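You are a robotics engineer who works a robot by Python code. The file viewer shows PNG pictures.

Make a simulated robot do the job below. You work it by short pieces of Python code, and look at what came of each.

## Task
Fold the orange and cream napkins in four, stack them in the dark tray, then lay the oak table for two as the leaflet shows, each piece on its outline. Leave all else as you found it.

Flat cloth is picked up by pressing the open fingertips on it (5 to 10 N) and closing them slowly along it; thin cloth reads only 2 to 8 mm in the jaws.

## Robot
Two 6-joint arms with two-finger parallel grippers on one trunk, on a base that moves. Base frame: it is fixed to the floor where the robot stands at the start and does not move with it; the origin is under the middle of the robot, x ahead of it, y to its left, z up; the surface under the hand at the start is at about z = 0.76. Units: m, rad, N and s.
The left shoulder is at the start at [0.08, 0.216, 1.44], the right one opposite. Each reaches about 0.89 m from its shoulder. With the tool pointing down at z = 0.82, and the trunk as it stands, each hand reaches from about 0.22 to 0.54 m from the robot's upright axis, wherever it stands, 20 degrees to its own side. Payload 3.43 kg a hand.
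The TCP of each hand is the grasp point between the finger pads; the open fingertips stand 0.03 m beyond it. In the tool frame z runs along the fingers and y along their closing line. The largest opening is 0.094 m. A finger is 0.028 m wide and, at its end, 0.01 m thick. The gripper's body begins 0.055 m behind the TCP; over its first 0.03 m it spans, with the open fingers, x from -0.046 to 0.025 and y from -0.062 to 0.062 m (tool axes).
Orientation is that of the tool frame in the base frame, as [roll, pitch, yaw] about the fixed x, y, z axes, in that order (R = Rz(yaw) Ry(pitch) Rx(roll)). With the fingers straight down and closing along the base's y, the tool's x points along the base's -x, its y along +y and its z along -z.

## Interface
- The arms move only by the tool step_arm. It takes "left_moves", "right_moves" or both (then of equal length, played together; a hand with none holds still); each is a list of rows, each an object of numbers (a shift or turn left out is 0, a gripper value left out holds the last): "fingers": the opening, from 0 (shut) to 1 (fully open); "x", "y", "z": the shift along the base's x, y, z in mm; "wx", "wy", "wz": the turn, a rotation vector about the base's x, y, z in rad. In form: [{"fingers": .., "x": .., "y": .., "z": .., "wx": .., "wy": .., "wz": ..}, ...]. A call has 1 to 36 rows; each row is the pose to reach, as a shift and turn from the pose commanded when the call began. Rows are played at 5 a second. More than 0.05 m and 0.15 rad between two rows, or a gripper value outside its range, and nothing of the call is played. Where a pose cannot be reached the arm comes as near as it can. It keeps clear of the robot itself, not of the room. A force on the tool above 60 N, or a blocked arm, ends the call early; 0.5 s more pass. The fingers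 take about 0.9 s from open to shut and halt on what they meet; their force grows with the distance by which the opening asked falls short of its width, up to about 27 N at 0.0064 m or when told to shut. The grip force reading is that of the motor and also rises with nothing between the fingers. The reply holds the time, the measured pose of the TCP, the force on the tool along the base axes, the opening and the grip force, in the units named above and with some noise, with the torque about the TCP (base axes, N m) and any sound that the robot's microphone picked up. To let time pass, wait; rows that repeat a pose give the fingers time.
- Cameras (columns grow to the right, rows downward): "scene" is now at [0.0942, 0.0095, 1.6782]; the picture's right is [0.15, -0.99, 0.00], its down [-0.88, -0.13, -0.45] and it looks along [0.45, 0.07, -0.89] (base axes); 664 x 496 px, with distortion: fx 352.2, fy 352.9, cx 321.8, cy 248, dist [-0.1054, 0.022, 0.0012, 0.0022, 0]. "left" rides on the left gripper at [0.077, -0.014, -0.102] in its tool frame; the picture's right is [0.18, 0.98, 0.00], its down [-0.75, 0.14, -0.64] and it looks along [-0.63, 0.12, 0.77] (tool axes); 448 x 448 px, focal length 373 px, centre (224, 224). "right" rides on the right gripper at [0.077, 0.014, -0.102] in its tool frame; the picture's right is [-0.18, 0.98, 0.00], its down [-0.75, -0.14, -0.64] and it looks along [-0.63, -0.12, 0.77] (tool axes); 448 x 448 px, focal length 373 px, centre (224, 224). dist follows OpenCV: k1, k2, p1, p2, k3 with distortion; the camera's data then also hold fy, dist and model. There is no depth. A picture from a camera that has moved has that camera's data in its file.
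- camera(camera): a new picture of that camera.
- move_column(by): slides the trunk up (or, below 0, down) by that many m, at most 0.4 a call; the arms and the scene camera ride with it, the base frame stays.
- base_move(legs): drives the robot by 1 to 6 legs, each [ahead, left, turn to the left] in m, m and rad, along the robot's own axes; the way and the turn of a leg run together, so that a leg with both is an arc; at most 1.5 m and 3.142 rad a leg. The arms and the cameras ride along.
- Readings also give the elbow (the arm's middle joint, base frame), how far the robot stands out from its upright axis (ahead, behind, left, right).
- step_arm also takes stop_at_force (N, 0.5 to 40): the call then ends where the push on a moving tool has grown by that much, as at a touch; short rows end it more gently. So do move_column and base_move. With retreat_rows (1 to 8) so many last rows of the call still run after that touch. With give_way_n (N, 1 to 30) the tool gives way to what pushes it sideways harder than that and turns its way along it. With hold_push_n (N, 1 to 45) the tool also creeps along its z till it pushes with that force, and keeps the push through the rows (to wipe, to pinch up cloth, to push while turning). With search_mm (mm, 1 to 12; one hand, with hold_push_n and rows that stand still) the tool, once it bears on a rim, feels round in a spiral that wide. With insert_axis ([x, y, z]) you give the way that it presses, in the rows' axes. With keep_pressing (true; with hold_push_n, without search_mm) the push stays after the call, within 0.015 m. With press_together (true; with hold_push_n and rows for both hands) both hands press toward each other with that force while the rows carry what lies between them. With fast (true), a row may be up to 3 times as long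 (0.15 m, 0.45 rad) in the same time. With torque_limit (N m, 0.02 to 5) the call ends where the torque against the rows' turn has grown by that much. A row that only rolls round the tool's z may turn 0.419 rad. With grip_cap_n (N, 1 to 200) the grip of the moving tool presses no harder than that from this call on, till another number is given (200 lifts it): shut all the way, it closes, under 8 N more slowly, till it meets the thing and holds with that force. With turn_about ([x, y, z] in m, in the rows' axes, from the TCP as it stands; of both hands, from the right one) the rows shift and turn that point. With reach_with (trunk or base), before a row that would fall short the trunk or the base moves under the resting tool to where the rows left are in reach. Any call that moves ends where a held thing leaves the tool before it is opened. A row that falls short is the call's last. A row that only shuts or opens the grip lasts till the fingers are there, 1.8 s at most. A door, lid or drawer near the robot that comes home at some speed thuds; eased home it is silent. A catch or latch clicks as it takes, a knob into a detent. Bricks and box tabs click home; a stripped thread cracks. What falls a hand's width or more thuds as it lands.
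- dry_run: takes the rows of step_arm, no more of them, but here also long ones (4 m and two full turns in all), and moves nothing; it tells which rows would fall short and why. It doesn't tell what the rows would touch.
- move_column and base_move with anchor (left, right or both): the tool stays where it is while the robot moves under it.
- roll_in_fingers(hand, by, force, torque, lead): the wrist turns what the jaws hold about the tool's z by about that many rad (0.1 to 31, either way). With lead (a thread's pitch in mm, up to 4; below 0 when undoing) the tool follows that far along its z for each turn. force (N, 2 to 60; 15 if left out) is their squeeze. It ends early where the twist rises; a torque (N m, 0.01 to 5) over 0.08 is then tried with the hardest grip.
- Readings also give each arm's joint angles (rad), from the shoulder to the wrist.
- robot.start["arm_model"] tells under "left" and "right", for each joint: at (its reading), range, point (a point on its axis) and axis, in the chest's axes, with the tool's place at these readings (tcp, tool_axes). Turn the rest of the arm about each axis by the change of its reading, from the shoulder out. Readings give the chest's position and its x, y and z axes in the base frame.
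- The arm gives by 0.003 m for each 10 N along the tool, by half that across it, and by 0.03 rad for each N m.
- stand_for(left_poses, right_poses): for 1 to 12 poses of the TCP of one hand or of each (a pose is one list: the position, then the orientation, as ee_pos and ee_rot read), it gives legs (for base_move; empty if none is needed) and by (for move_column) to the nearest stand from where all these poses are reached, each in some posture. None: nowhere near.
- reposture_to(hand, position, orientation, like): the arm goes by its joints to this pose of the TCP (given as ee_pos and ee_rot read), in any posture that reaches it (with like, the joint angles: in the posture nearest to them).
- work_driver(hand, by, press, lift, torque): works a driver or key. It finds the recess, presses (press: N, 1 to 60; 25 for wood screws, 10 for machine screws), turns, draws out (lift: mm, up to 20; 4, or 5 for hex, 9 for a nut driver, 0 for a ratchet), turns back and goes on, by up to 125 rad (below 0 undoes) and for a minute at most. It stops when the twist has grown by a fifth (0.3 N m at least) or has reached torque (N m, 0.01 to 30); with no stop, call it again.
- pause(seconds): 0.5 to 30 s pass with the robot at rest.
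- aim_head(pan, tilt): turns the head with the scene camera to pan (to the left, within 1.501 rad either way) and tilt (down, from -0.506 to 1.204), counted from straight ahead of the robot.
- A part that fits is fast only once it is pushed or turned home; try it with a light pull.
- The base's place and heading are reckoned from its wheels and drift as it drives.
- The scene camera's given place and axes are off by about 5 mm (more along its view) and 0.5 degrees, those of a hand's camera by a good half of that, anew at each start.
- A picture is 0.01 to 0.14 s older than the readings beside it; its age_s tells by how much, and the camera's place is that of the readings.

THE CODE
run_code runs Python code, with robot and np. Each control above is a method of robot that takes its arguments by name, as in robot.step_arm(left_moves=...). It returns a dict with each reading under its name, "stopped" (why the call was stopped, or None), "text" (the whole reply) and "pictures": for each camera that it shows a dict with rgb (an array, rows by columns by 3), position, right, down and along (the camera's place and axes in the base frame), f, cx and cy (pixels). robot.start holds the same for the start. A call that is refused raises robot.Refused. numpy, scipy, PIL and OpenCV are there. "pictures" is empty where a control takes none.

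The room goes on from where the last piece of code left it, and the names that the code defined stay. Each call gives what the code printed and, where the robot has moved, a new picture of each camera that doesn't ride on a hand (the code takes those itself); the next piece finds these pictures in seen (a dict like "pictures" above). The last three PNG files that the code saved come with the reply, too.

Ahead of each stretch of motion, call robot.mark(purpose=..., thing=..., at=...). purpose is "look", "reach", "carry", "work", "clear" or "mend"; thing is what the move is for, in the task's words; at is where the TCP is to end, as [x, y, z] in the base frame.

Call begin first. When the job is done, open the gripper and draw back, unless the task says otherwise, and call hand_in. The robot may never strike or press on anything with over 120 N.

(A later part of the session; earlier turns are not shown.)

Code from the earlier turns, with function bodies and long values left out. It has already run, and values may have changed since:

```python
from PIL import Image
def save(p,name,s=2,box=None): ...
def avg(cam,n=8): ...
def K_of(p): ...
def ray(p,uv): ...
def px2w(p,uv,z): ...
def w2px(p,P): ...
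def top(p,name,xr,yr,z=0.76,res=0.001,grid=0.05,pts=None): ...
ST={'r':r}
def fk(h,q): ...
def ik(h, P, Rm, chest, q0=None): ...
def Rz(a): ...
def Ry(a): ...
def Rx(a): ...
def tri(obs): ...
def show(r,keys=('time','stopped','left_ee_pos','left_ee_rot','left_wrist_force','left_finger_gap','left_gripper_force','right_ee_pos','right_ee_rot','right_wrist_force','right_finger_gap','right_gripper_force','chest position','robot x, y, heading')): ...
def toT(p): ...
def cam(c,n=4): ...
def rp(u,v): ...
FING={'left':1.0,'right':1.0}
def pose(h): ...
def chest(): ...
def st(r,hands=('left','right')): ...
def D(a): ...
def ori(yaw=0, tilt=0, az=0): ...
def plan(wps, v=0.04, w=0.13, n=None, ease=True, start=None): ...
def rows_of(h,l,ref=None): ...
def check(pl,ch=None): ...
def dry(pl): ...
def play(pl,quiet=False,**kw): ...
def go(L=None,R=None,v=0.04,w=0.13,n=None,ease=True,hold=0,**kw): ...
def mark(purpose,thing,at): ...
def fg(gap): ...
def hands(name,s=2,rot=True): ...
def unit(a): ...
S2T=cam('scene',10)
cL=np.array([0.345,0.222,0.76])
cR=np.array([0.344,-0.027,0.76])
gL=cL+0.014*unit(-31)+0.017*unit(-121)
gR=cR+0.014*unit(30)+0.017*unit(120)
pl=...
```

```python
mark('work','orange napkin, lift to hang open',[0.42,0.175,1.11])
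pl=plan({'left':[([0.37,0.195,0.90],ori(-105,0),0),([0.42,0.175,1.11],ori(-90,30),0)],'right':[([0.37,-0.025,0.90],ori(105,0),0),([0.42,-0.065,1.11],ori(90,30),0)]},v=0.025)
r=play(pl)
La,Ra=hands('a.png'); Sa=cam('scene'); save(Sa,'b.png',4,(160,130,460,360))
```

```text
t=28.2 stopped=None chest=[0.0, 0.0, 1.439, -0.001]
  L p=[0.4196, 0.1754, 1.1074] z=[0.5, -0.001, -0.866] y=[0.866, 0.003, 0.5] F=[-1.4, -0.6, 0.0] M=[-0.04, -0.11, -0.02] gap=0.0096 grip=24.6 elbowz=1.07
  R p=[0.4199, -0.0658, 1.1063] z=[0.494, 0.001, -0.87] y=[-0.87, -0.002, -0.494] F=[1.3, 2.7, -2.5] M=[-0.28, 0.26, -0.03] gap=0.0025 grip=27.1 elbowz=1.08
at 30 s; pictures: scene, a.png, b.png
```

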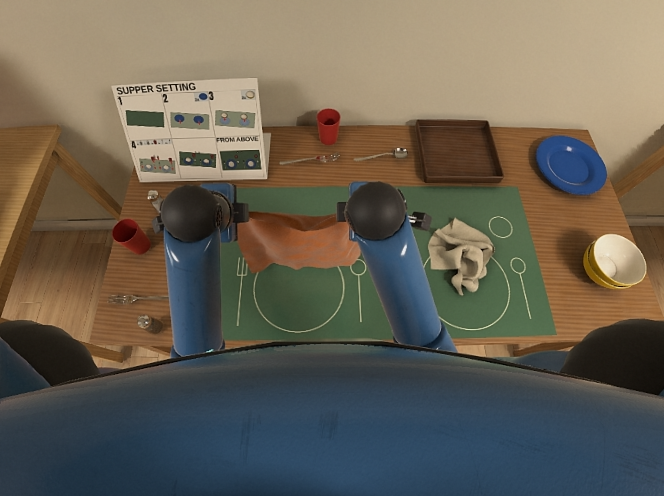

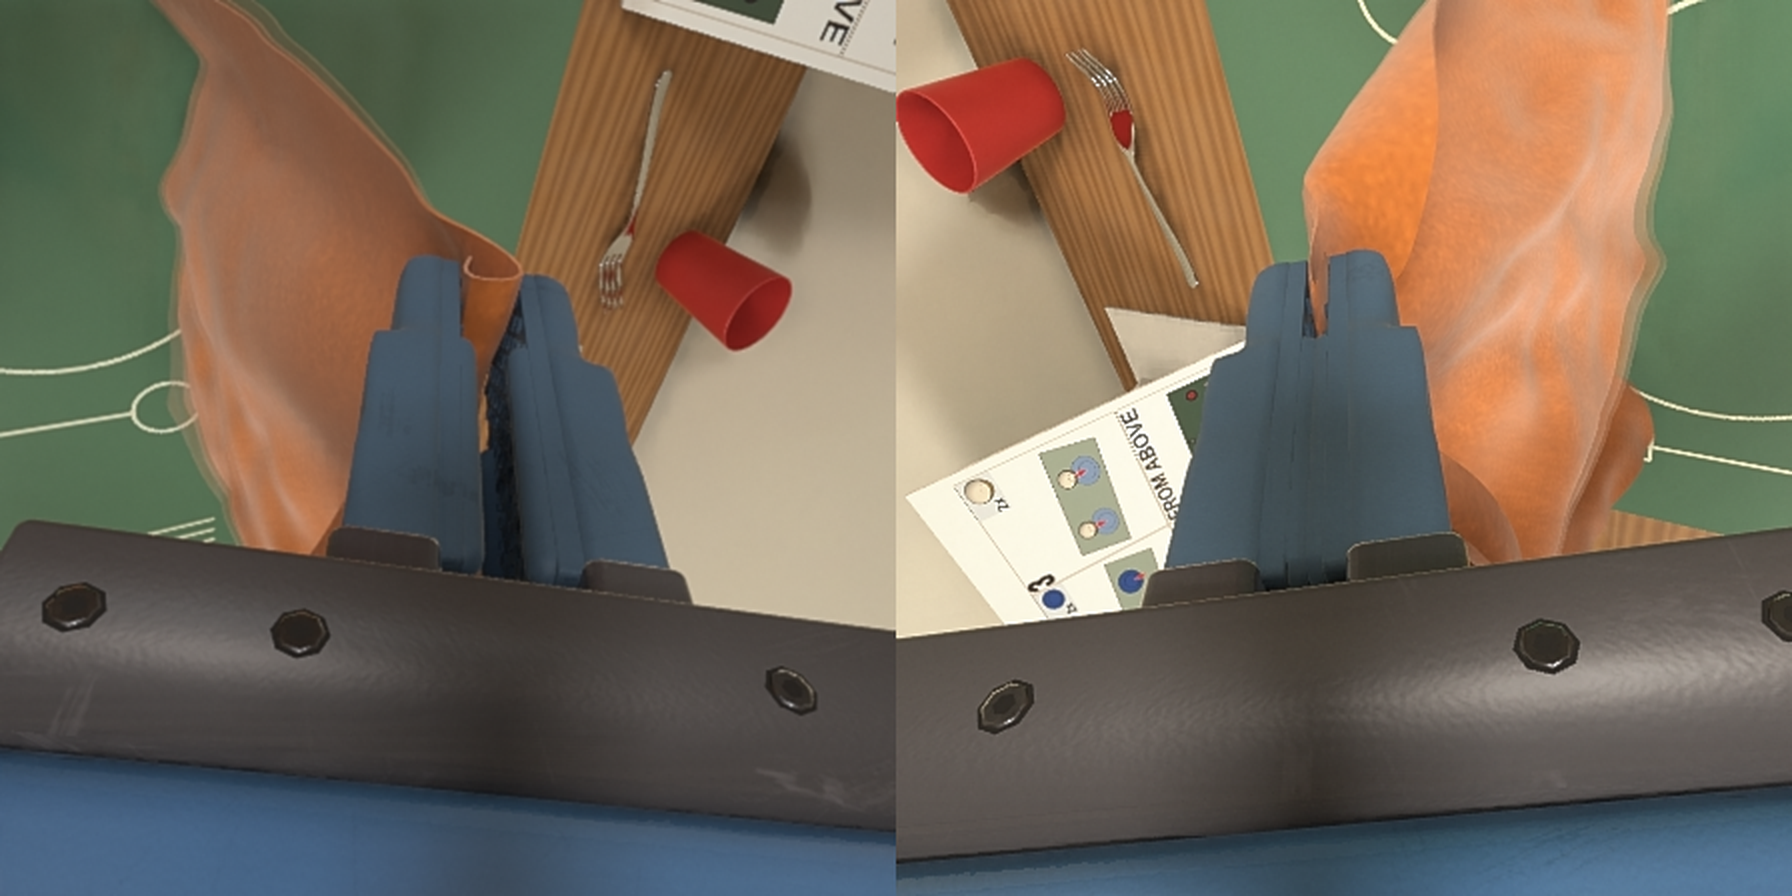

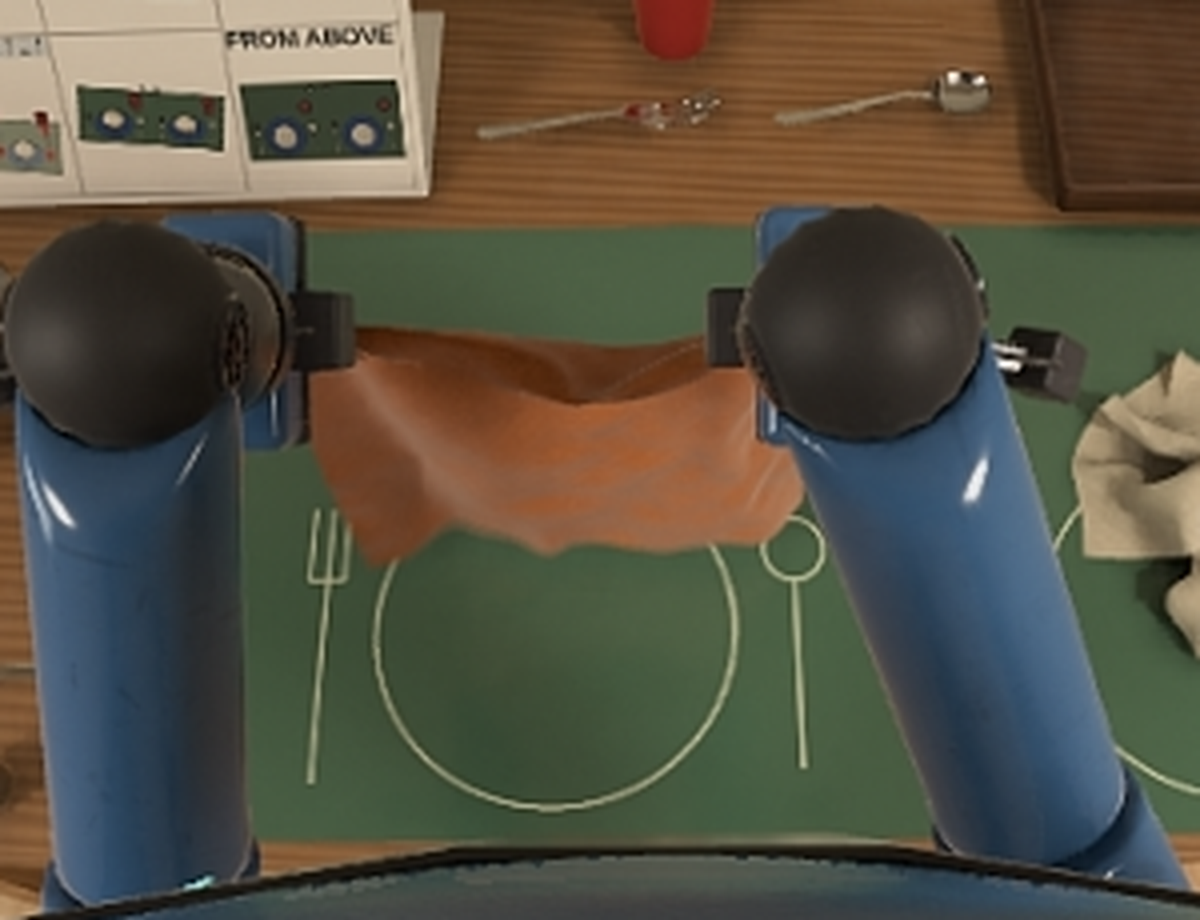

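```python
La,Ra=hands('a.png'); Sa=cam('scene',2); save(Sa,'b.png',8,(220,190,380,290))
for nm,uv in (('bl',(160+375/4,130+565/4)),('sag',(160+580/4,130+402/4))):
    for z in (0.76,0.8,1.03,1.07): print(nm,z,px2w(Sa,uv,z).round(3))
print(w2px(Sa,[[0.435,0.175,1.081],[0.435,-0.065,1.081]]))
```

```text
bl 0.76 [0.432 0.188 0.76 ]
bl 0.8 [0.417 0.179 0.8  ]
bl 1.03 [0.332 0.132 1.03 ]
bl 1.07 [0.317 0.124 1.07 ]
sag 0.76 [0.558 0.047 0.76 ]
sag 0.8 [0.538 0.045 0.8  ]
sag 1.03 [0.42  0.033 1.03 ]
sag 1.07 [0.4   0.031 1.07 ]
[[231.54800024 212.36801393]
 [354.39637368 211.64763047]]
at 31 s; pictures: a.png, b.png
```

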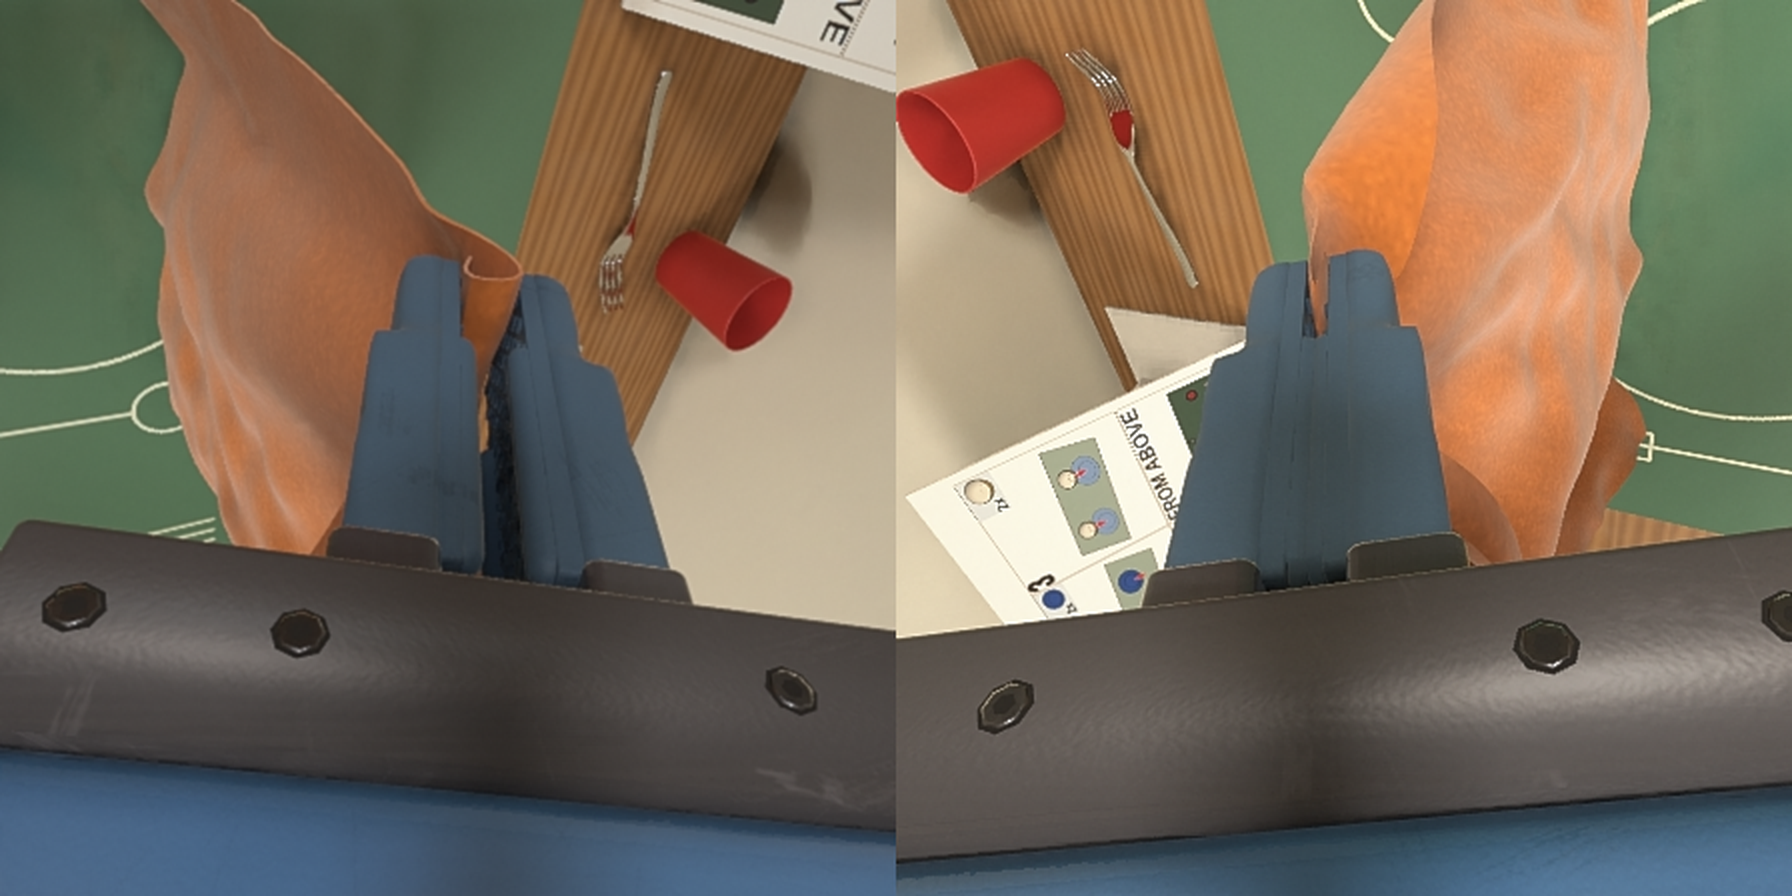

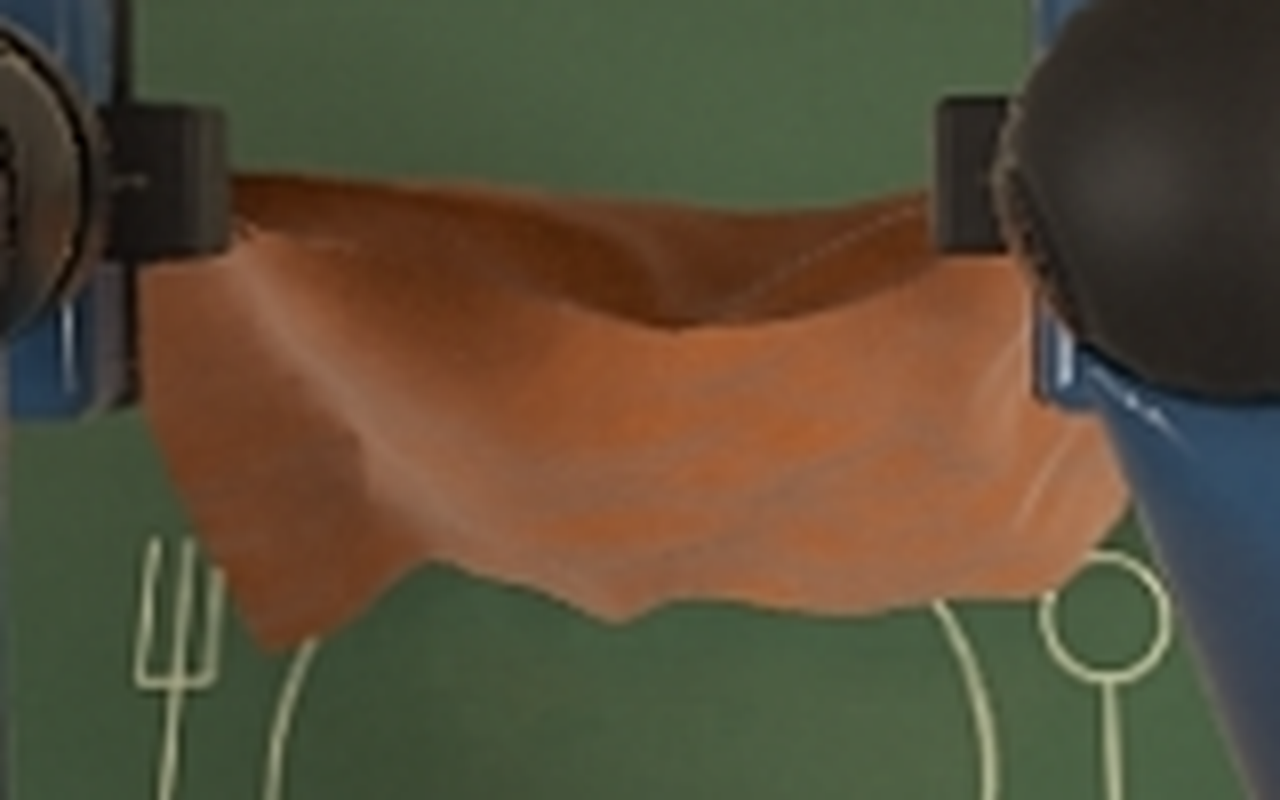

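```python
def both(pts,vc,sep):
    # pts: (u,z,tilt[,sep])
    return {'left':[([p[0],vc+(p[3] if len(p)>3 else sep)/2,p[1]],ori(-90,p[2]),0) for p in pts],'right':[([p[0],vc-(p[3] if len(p)>3 else sep)/2,p[1]],ori(90,p[2]),0) for p in pts]}
pl=plan(both([(0.375,1.08,26),(0.385,1.035,22),(0.46,0.965,20),(0.55,0.90,22),(0.61,0.865,28)],0.04,0.264),v=0.018)
check(pl); dry(pl)
```

```text
check left rows 23 worst 0.0000 bad [] min elbow z 1.08 max joint step 0.08 q_end [-0.1, 0.23, 0.0, 1.3, -0.05, -1.05, -1.46]
check right rows 23 worst 0.0000 bad [] min elbow z 1.08 max joint step 0.08 q_end [-0.28, 0.28, 0.0, 1.23, -0.15, -1.04, -1.25]
every row is in reach
at 31 s; pictures: scene
```

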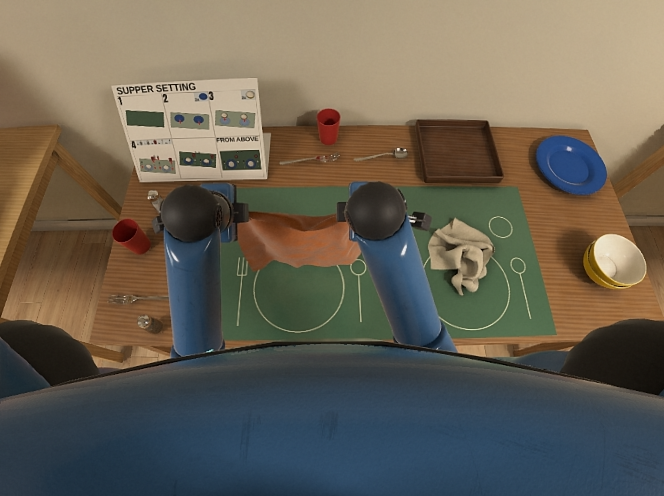

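```python
mark('work','orange napkin, lay the lower half flat',[0.61,0.172,0.865])
r=play(pl)
La,Ra=hands('a.png'); Sa=cam('scene'); top(Sa,'b.png',(0.25,0.75),(-0.2,0.3),z=0.762,res=0.0005)
```

```text
t=35.9 stopped=None chest=[0.0, 0.0, 1.439, -0.001]
  L p=[0.61, 0.1718, 0.8654] z=[0.465, 0.005, -0.885] y=[0.885, -0.0, 0.465] F=[-1.7, -0.9, 2.0] M=[-0.15, -0.0, -0.02] gap=0.0096 grip=25.2 elbowz=1.09
  R p=[0.6101, -0.0921, 0.8645] z=[0.473, 0.004, -0.881] y=[-0.881, -0.003, -0.473] F=[-0.5, 1.6, -0.3] M=[-0.24, -0.01, -0.09] gap=0.0025 grip=26.7 elbowz=1.10
at 36 s; pictures: scene, a.png, b.png
```

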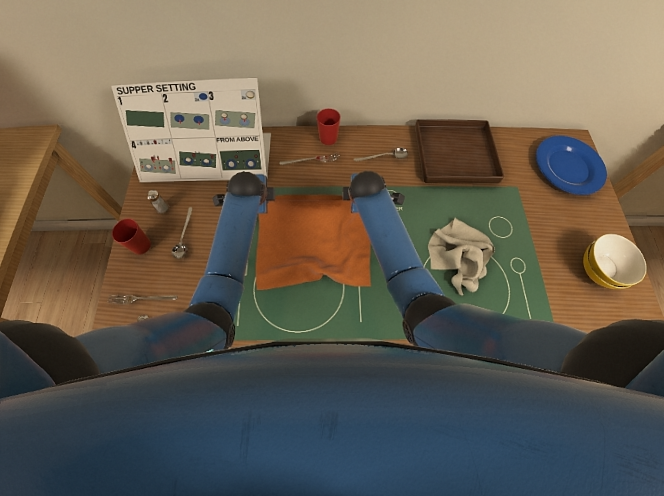

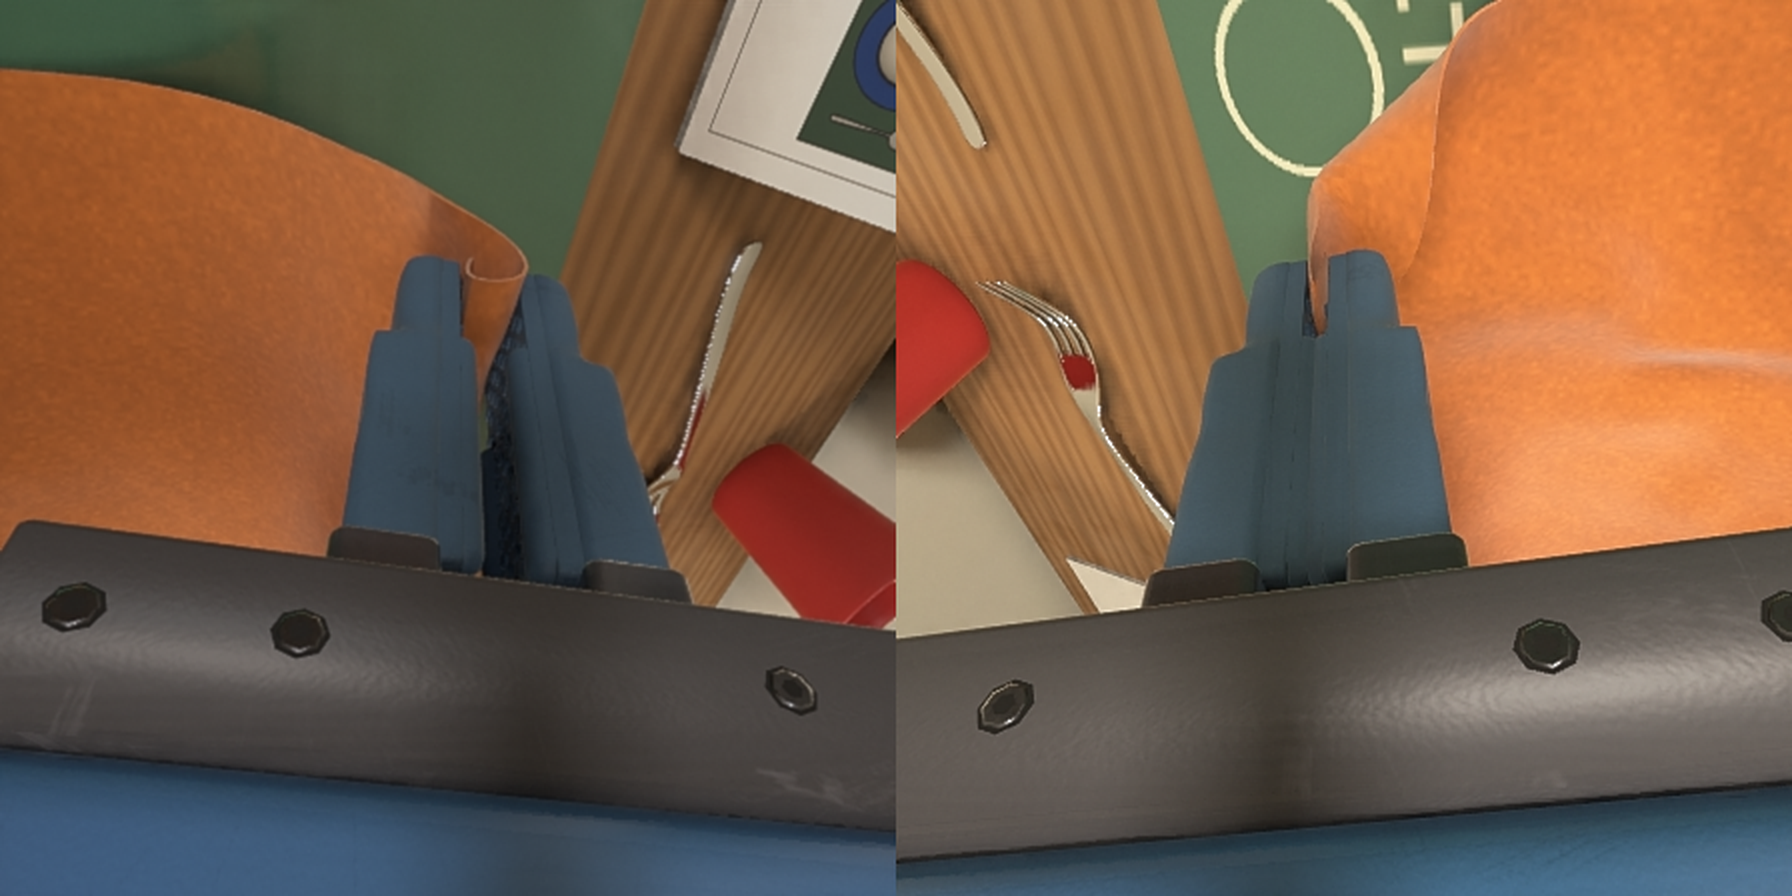

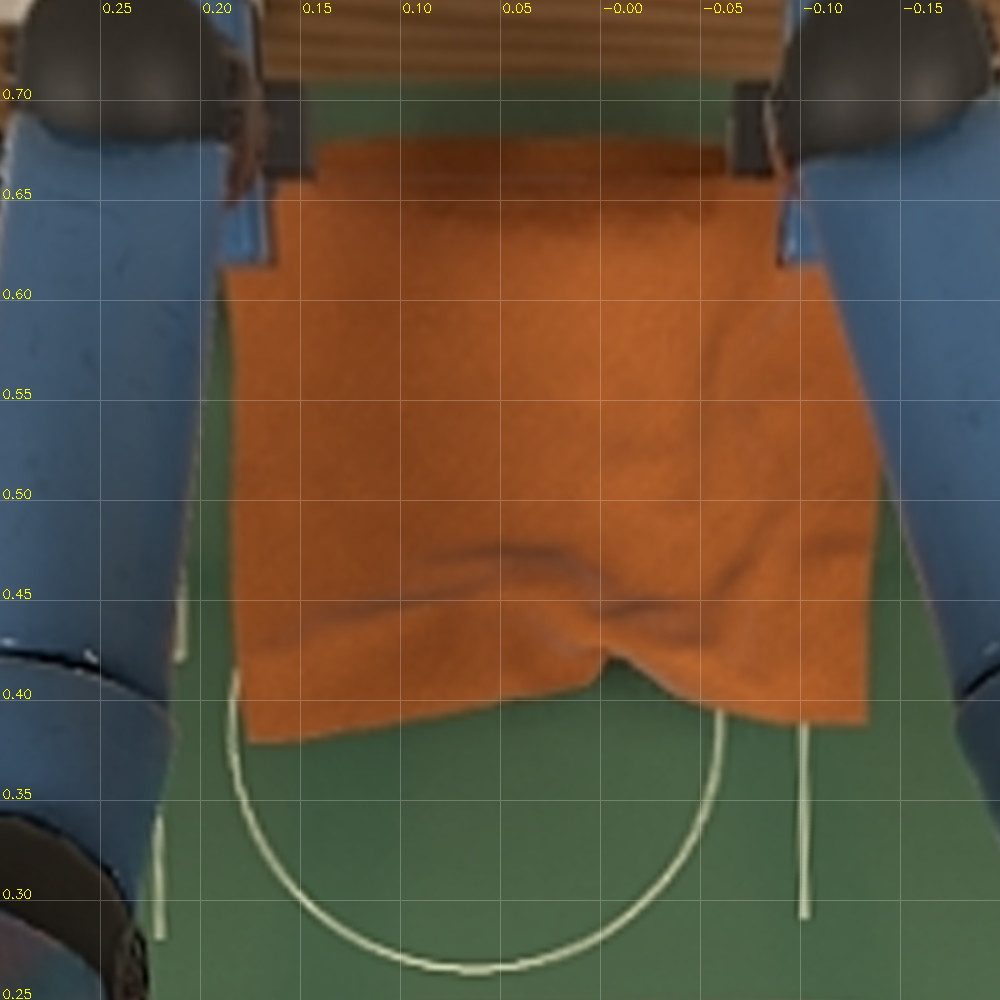

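```python
def tip2tcp(tip,Rm): return np.array(tip,float)-0.03*Rm[:,2]
def tips(h):
    p,Rm=pose(h); return p+0.03*Rm[:,2]
def wp(tip,Rm,f=None): return (tip2tcp(tip,Rm),Rm,f)
path=[(0.58,0.858,26),(0.52,0.855,24),(0.465,0.825,20),(0.435,0.795,16)]
pl=plan({'left':[wp([u,0.170,z],ori(-90,t),0) for u,z,t in path],'right':[wp([u+0.004,-0.096,z],ori(90,t),0) for u,z,t in path]},v=0.018)
check(pl)
mark('work','orange napkin, first fold',pl['left'][-1][0])
r=play(pl)
La,Ra=hands('a.png'); Sa=cam('scene'); top(Sa,'b.png',(0.25,0.75),(-0.2,0.3),z=0.762,res=0.0005)
```

```text
check left rows 13 worst 0.0000 bad [] min elbow z 1.08 max joint step 0.09 q_end [-0.15, -0.16, 0.0, 1.67, -0.05, -1.24, -1.41]
check right rows 13 worst 0.0000 bad [] min elbow z 1.08 max joint step 0.09 q_end [-0.39, -0.09, 0.0, 1.61, -0.11, -1.26, -1.17]
t=38.9 stopped=None chest=[0.0, 0.0, 1.439, -0.001]
  L p=[0.4267, 0.1699, 0.8231] z=[0.281, -0.005, -0.96] y=[0.96, 0.001, 0.281] F=[-0.1, -1.5, 2.7] M=[0.19, 0.22, 0.14] gap=0.0096 grip=25.2 elbowz=1.08
  R p=[0.4302, -0.096, 0.8242] z=[0.272, -0.002, -0.962] y=[-0.962, 0.006, -0.272] F=[0.7, 1.8, -0.3] M=[-0.09, 0.29, 0.07] gap=0.0025 grip=26.6 elbowz=1.07
at 39 s; pictures: scene, a.png, b.png
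```

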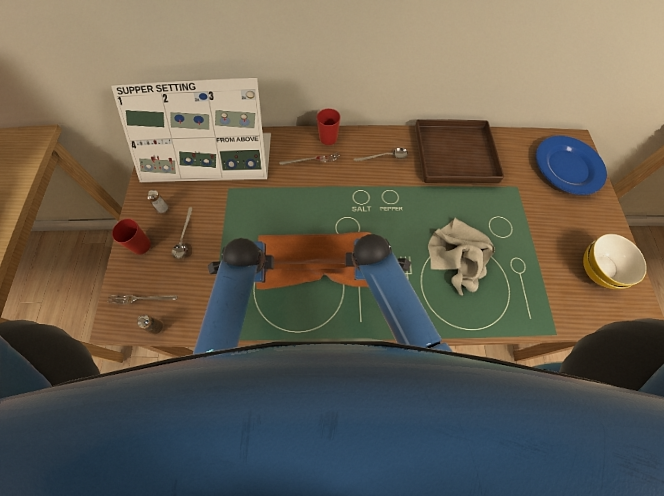

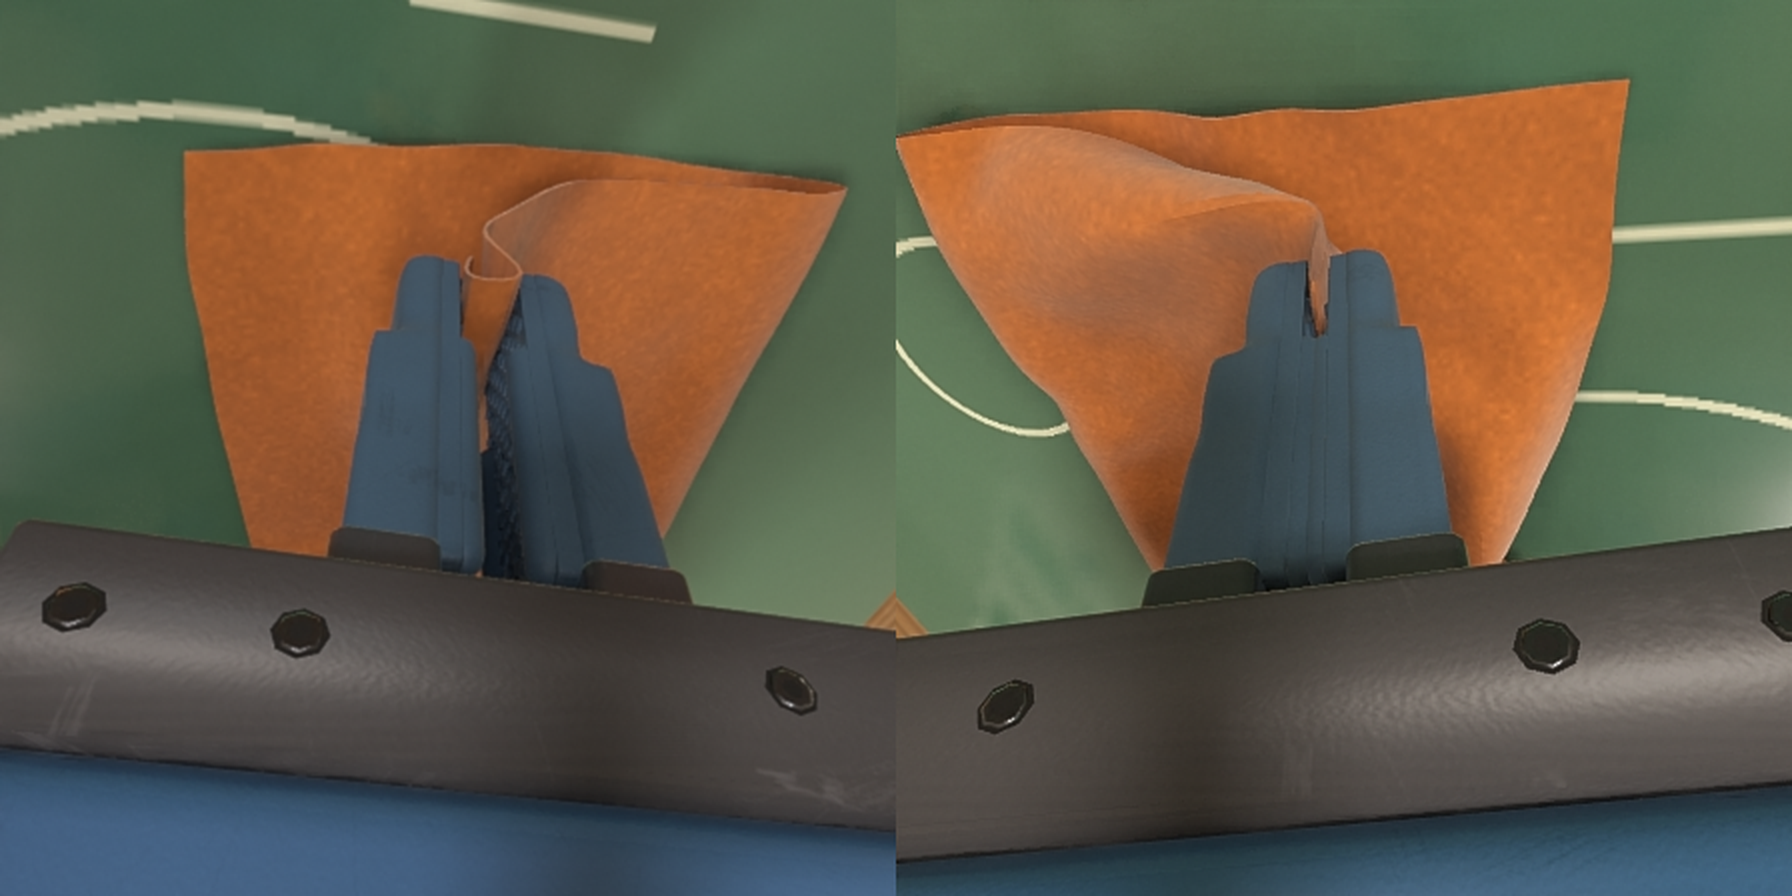

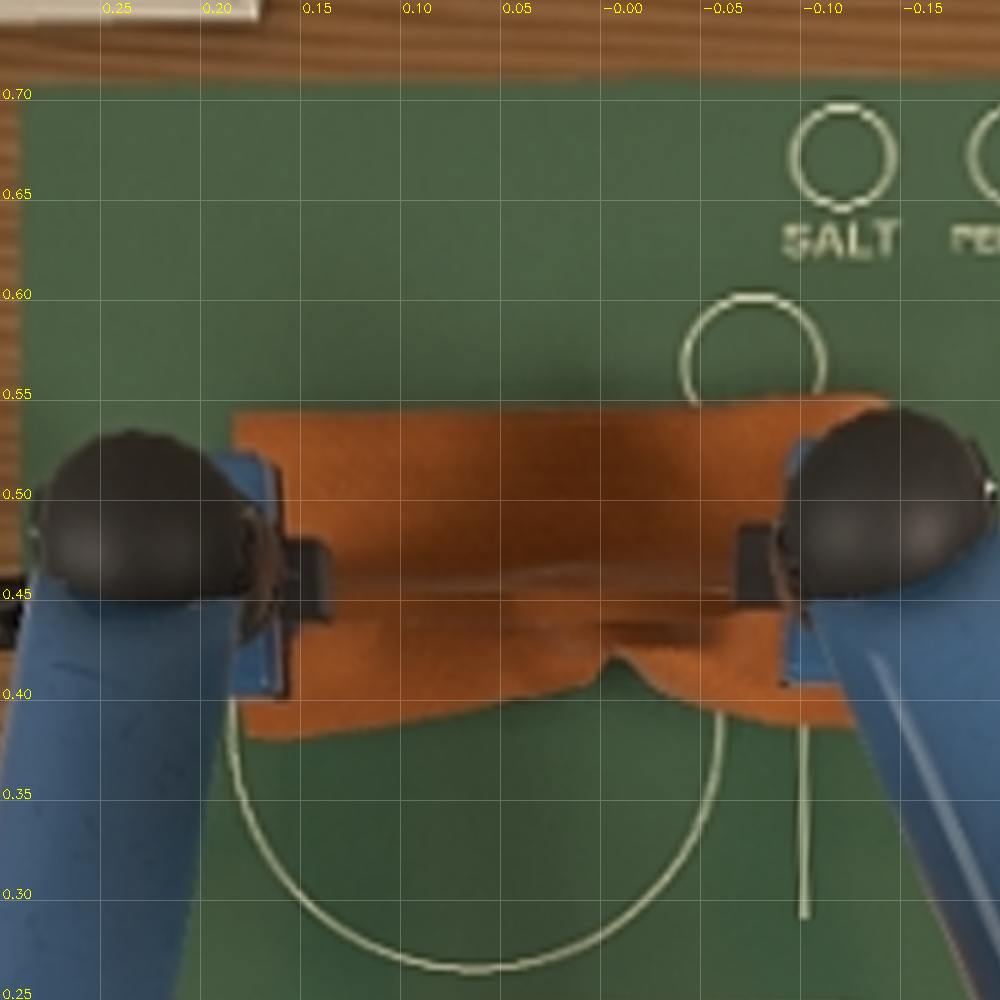

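```python
def hp(img_u,img_v,s=2):
    u=img_u/s
    return np.array([u-448 if u>=448 else u,img_v/s])-0.5+0.5/s
print('L corner',px2w(La,hp(185,152),0.763),'fold',px2w(La,hp(846,187),0.766))
print('R corner',px2w(Ra,hp(1629,80),0.763),'fold',px2w(Ra,hp(897,136),0.766))
print(tips('left'),tips('right'))
```

```text
L corner [0.38632796 0.18880184 0.763     ] fold [0.54678187 0.19475812 0.766     ]
R corner [ 0.3857955  -0.12722497  0.763     ] fold [ 0.55707175 -0.13525916  0.766     ]
[0.43512061 0.16978076 0.79430708] [ 0.43834967 -0.09604286  0.79533208]
at 39 s; pictures: none, as the robot has not moved
```

```python
r=go(L=[wp([0.426,0.171,0.772],ori(-90,14),0)],R=[wp([0.416,-0.098,0.772],ori(90,14),0)],v=0.012,quiet=True)
mark('clear','orange napkin',[0.41,0.17,0.86])
r=go(L=[wp([0.422,0.171,0.777],ori(-90,14),fg(0.035)),wp([0.415,0.171,0.785],ori(-90,14),fg(0.05)),wp([0.41,0.171,0.84],ori(-90,10),fg(0.055))],
     R=[wp([0.412,-0.098,0.777],ori(90,14),fg(0.035)),wp([0.407,-0.098,0.785],ori(90,14),fg(0.05)),wp([0.41,-0.09,0.84],ori(90,10),fg(0.055))],v=0.008)
La,Ra=hands('a.png'); Sa=cam('scene'); top(Sa,'b.png',(0.3,0.65),(-0.2,0.3),z=0.762,res=0.0005)
```

```text
t=42.5 stopped=None chest=[0.0, 0.0, 1.439, -0.001]
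  L p=[0.4041, 0.1717, 0.8693] z=[0.176, 0.005, -0.984] y=[0.984, -0.002, 0.176] F=[-1.8, 0.1, 0.3] M=[-0.05, -0.18, -0.11] gap=0.0543 grip=0.0 elbowz=1.08
  R p=[0.4046, -0.0908, 0.8696] z=[0.172, -0.003, -0.985] y=[-0.985, 0.001, -0.172] F=[0.5, 1.2, -3.3] M=[0.06, 0.07, 0.02] gap=0.0542 grip=0.1 elbowz=1.07
at 42 s; pictures: scene, a.png, b.png
```

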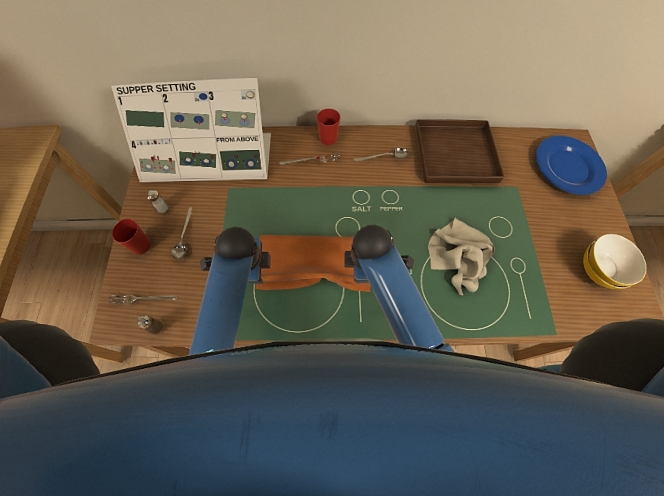

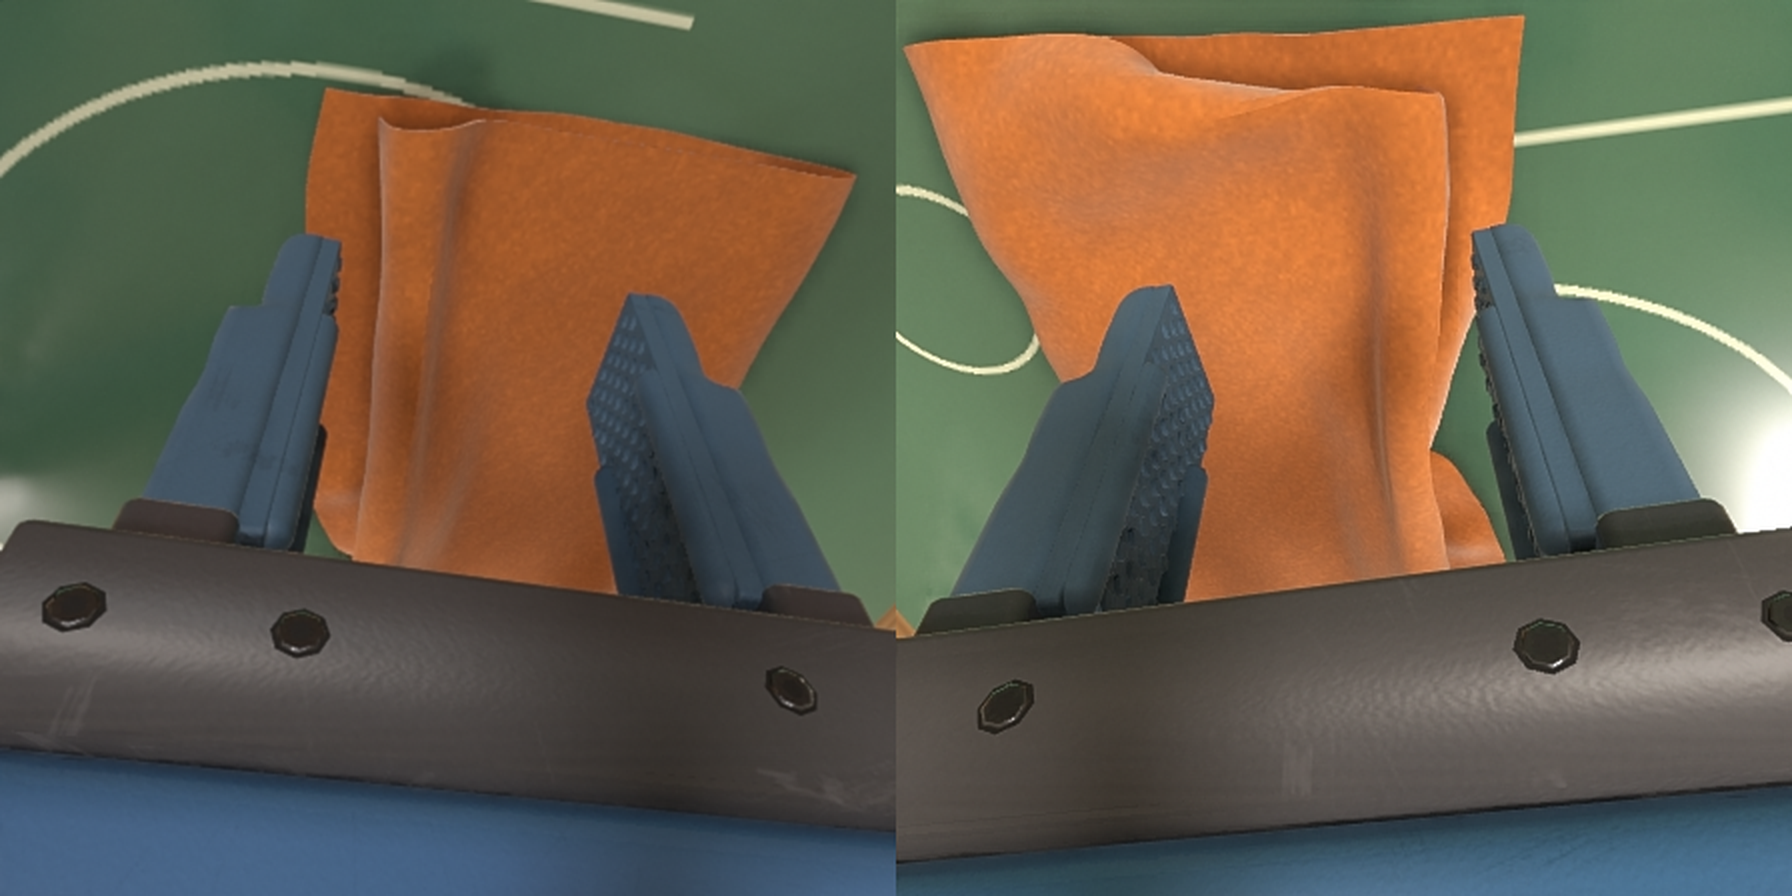

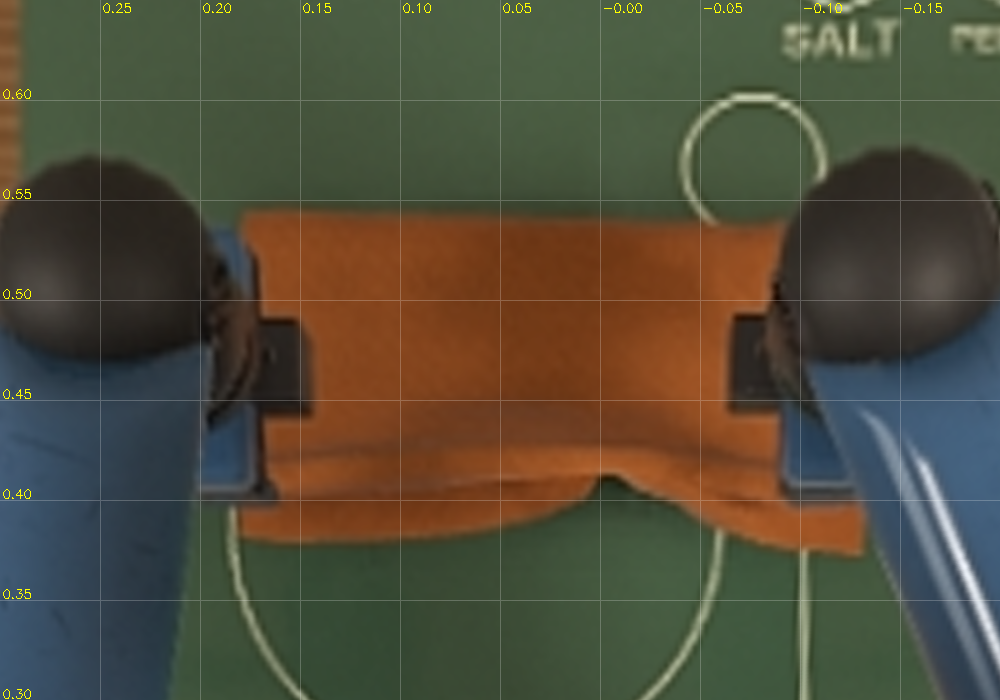

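```python
print('L low',px2w(La,hp(326,88),0.763),'top',px2w(La,hp(380,116),0.770),'fold',px2w(La,hp(856,176),0.766))
print('R low',px2w(Ra,hp(1524,16),0.763),'top',px2w(Ra,hp(1443,96),0.770),'fold',px2w(Ra,hp(905,46),0.766))
a=top(La,None,(0.34,0.58),(0.04,0.24),z=0.765,res=0.0003,grid=0.02); b=top(Ra,None,(0.34,0.58),(-0.18,0.02),z=0.765,res=0.0003,grid=0.02)
Image.fromarray(np.hstack([a,b])).save('b.png')
# tray corners
save(S2T,'a.png',10,(405,110,515,195))
```

```text
L low [0.38733517 0.1926443  0.763     ] top [0.40078322 0.18977007 0.77      ] fold [0.54842543 0.19039331 0.766     ]
R low [ 0.37260713 -0.12577086  0.763     ] top [ 0.39267499 -0.1125145   0.77      ] fold [ 0.53687243 -0.14433942  0.766     ]
at 42 s; pictures: b.png, a.png
```

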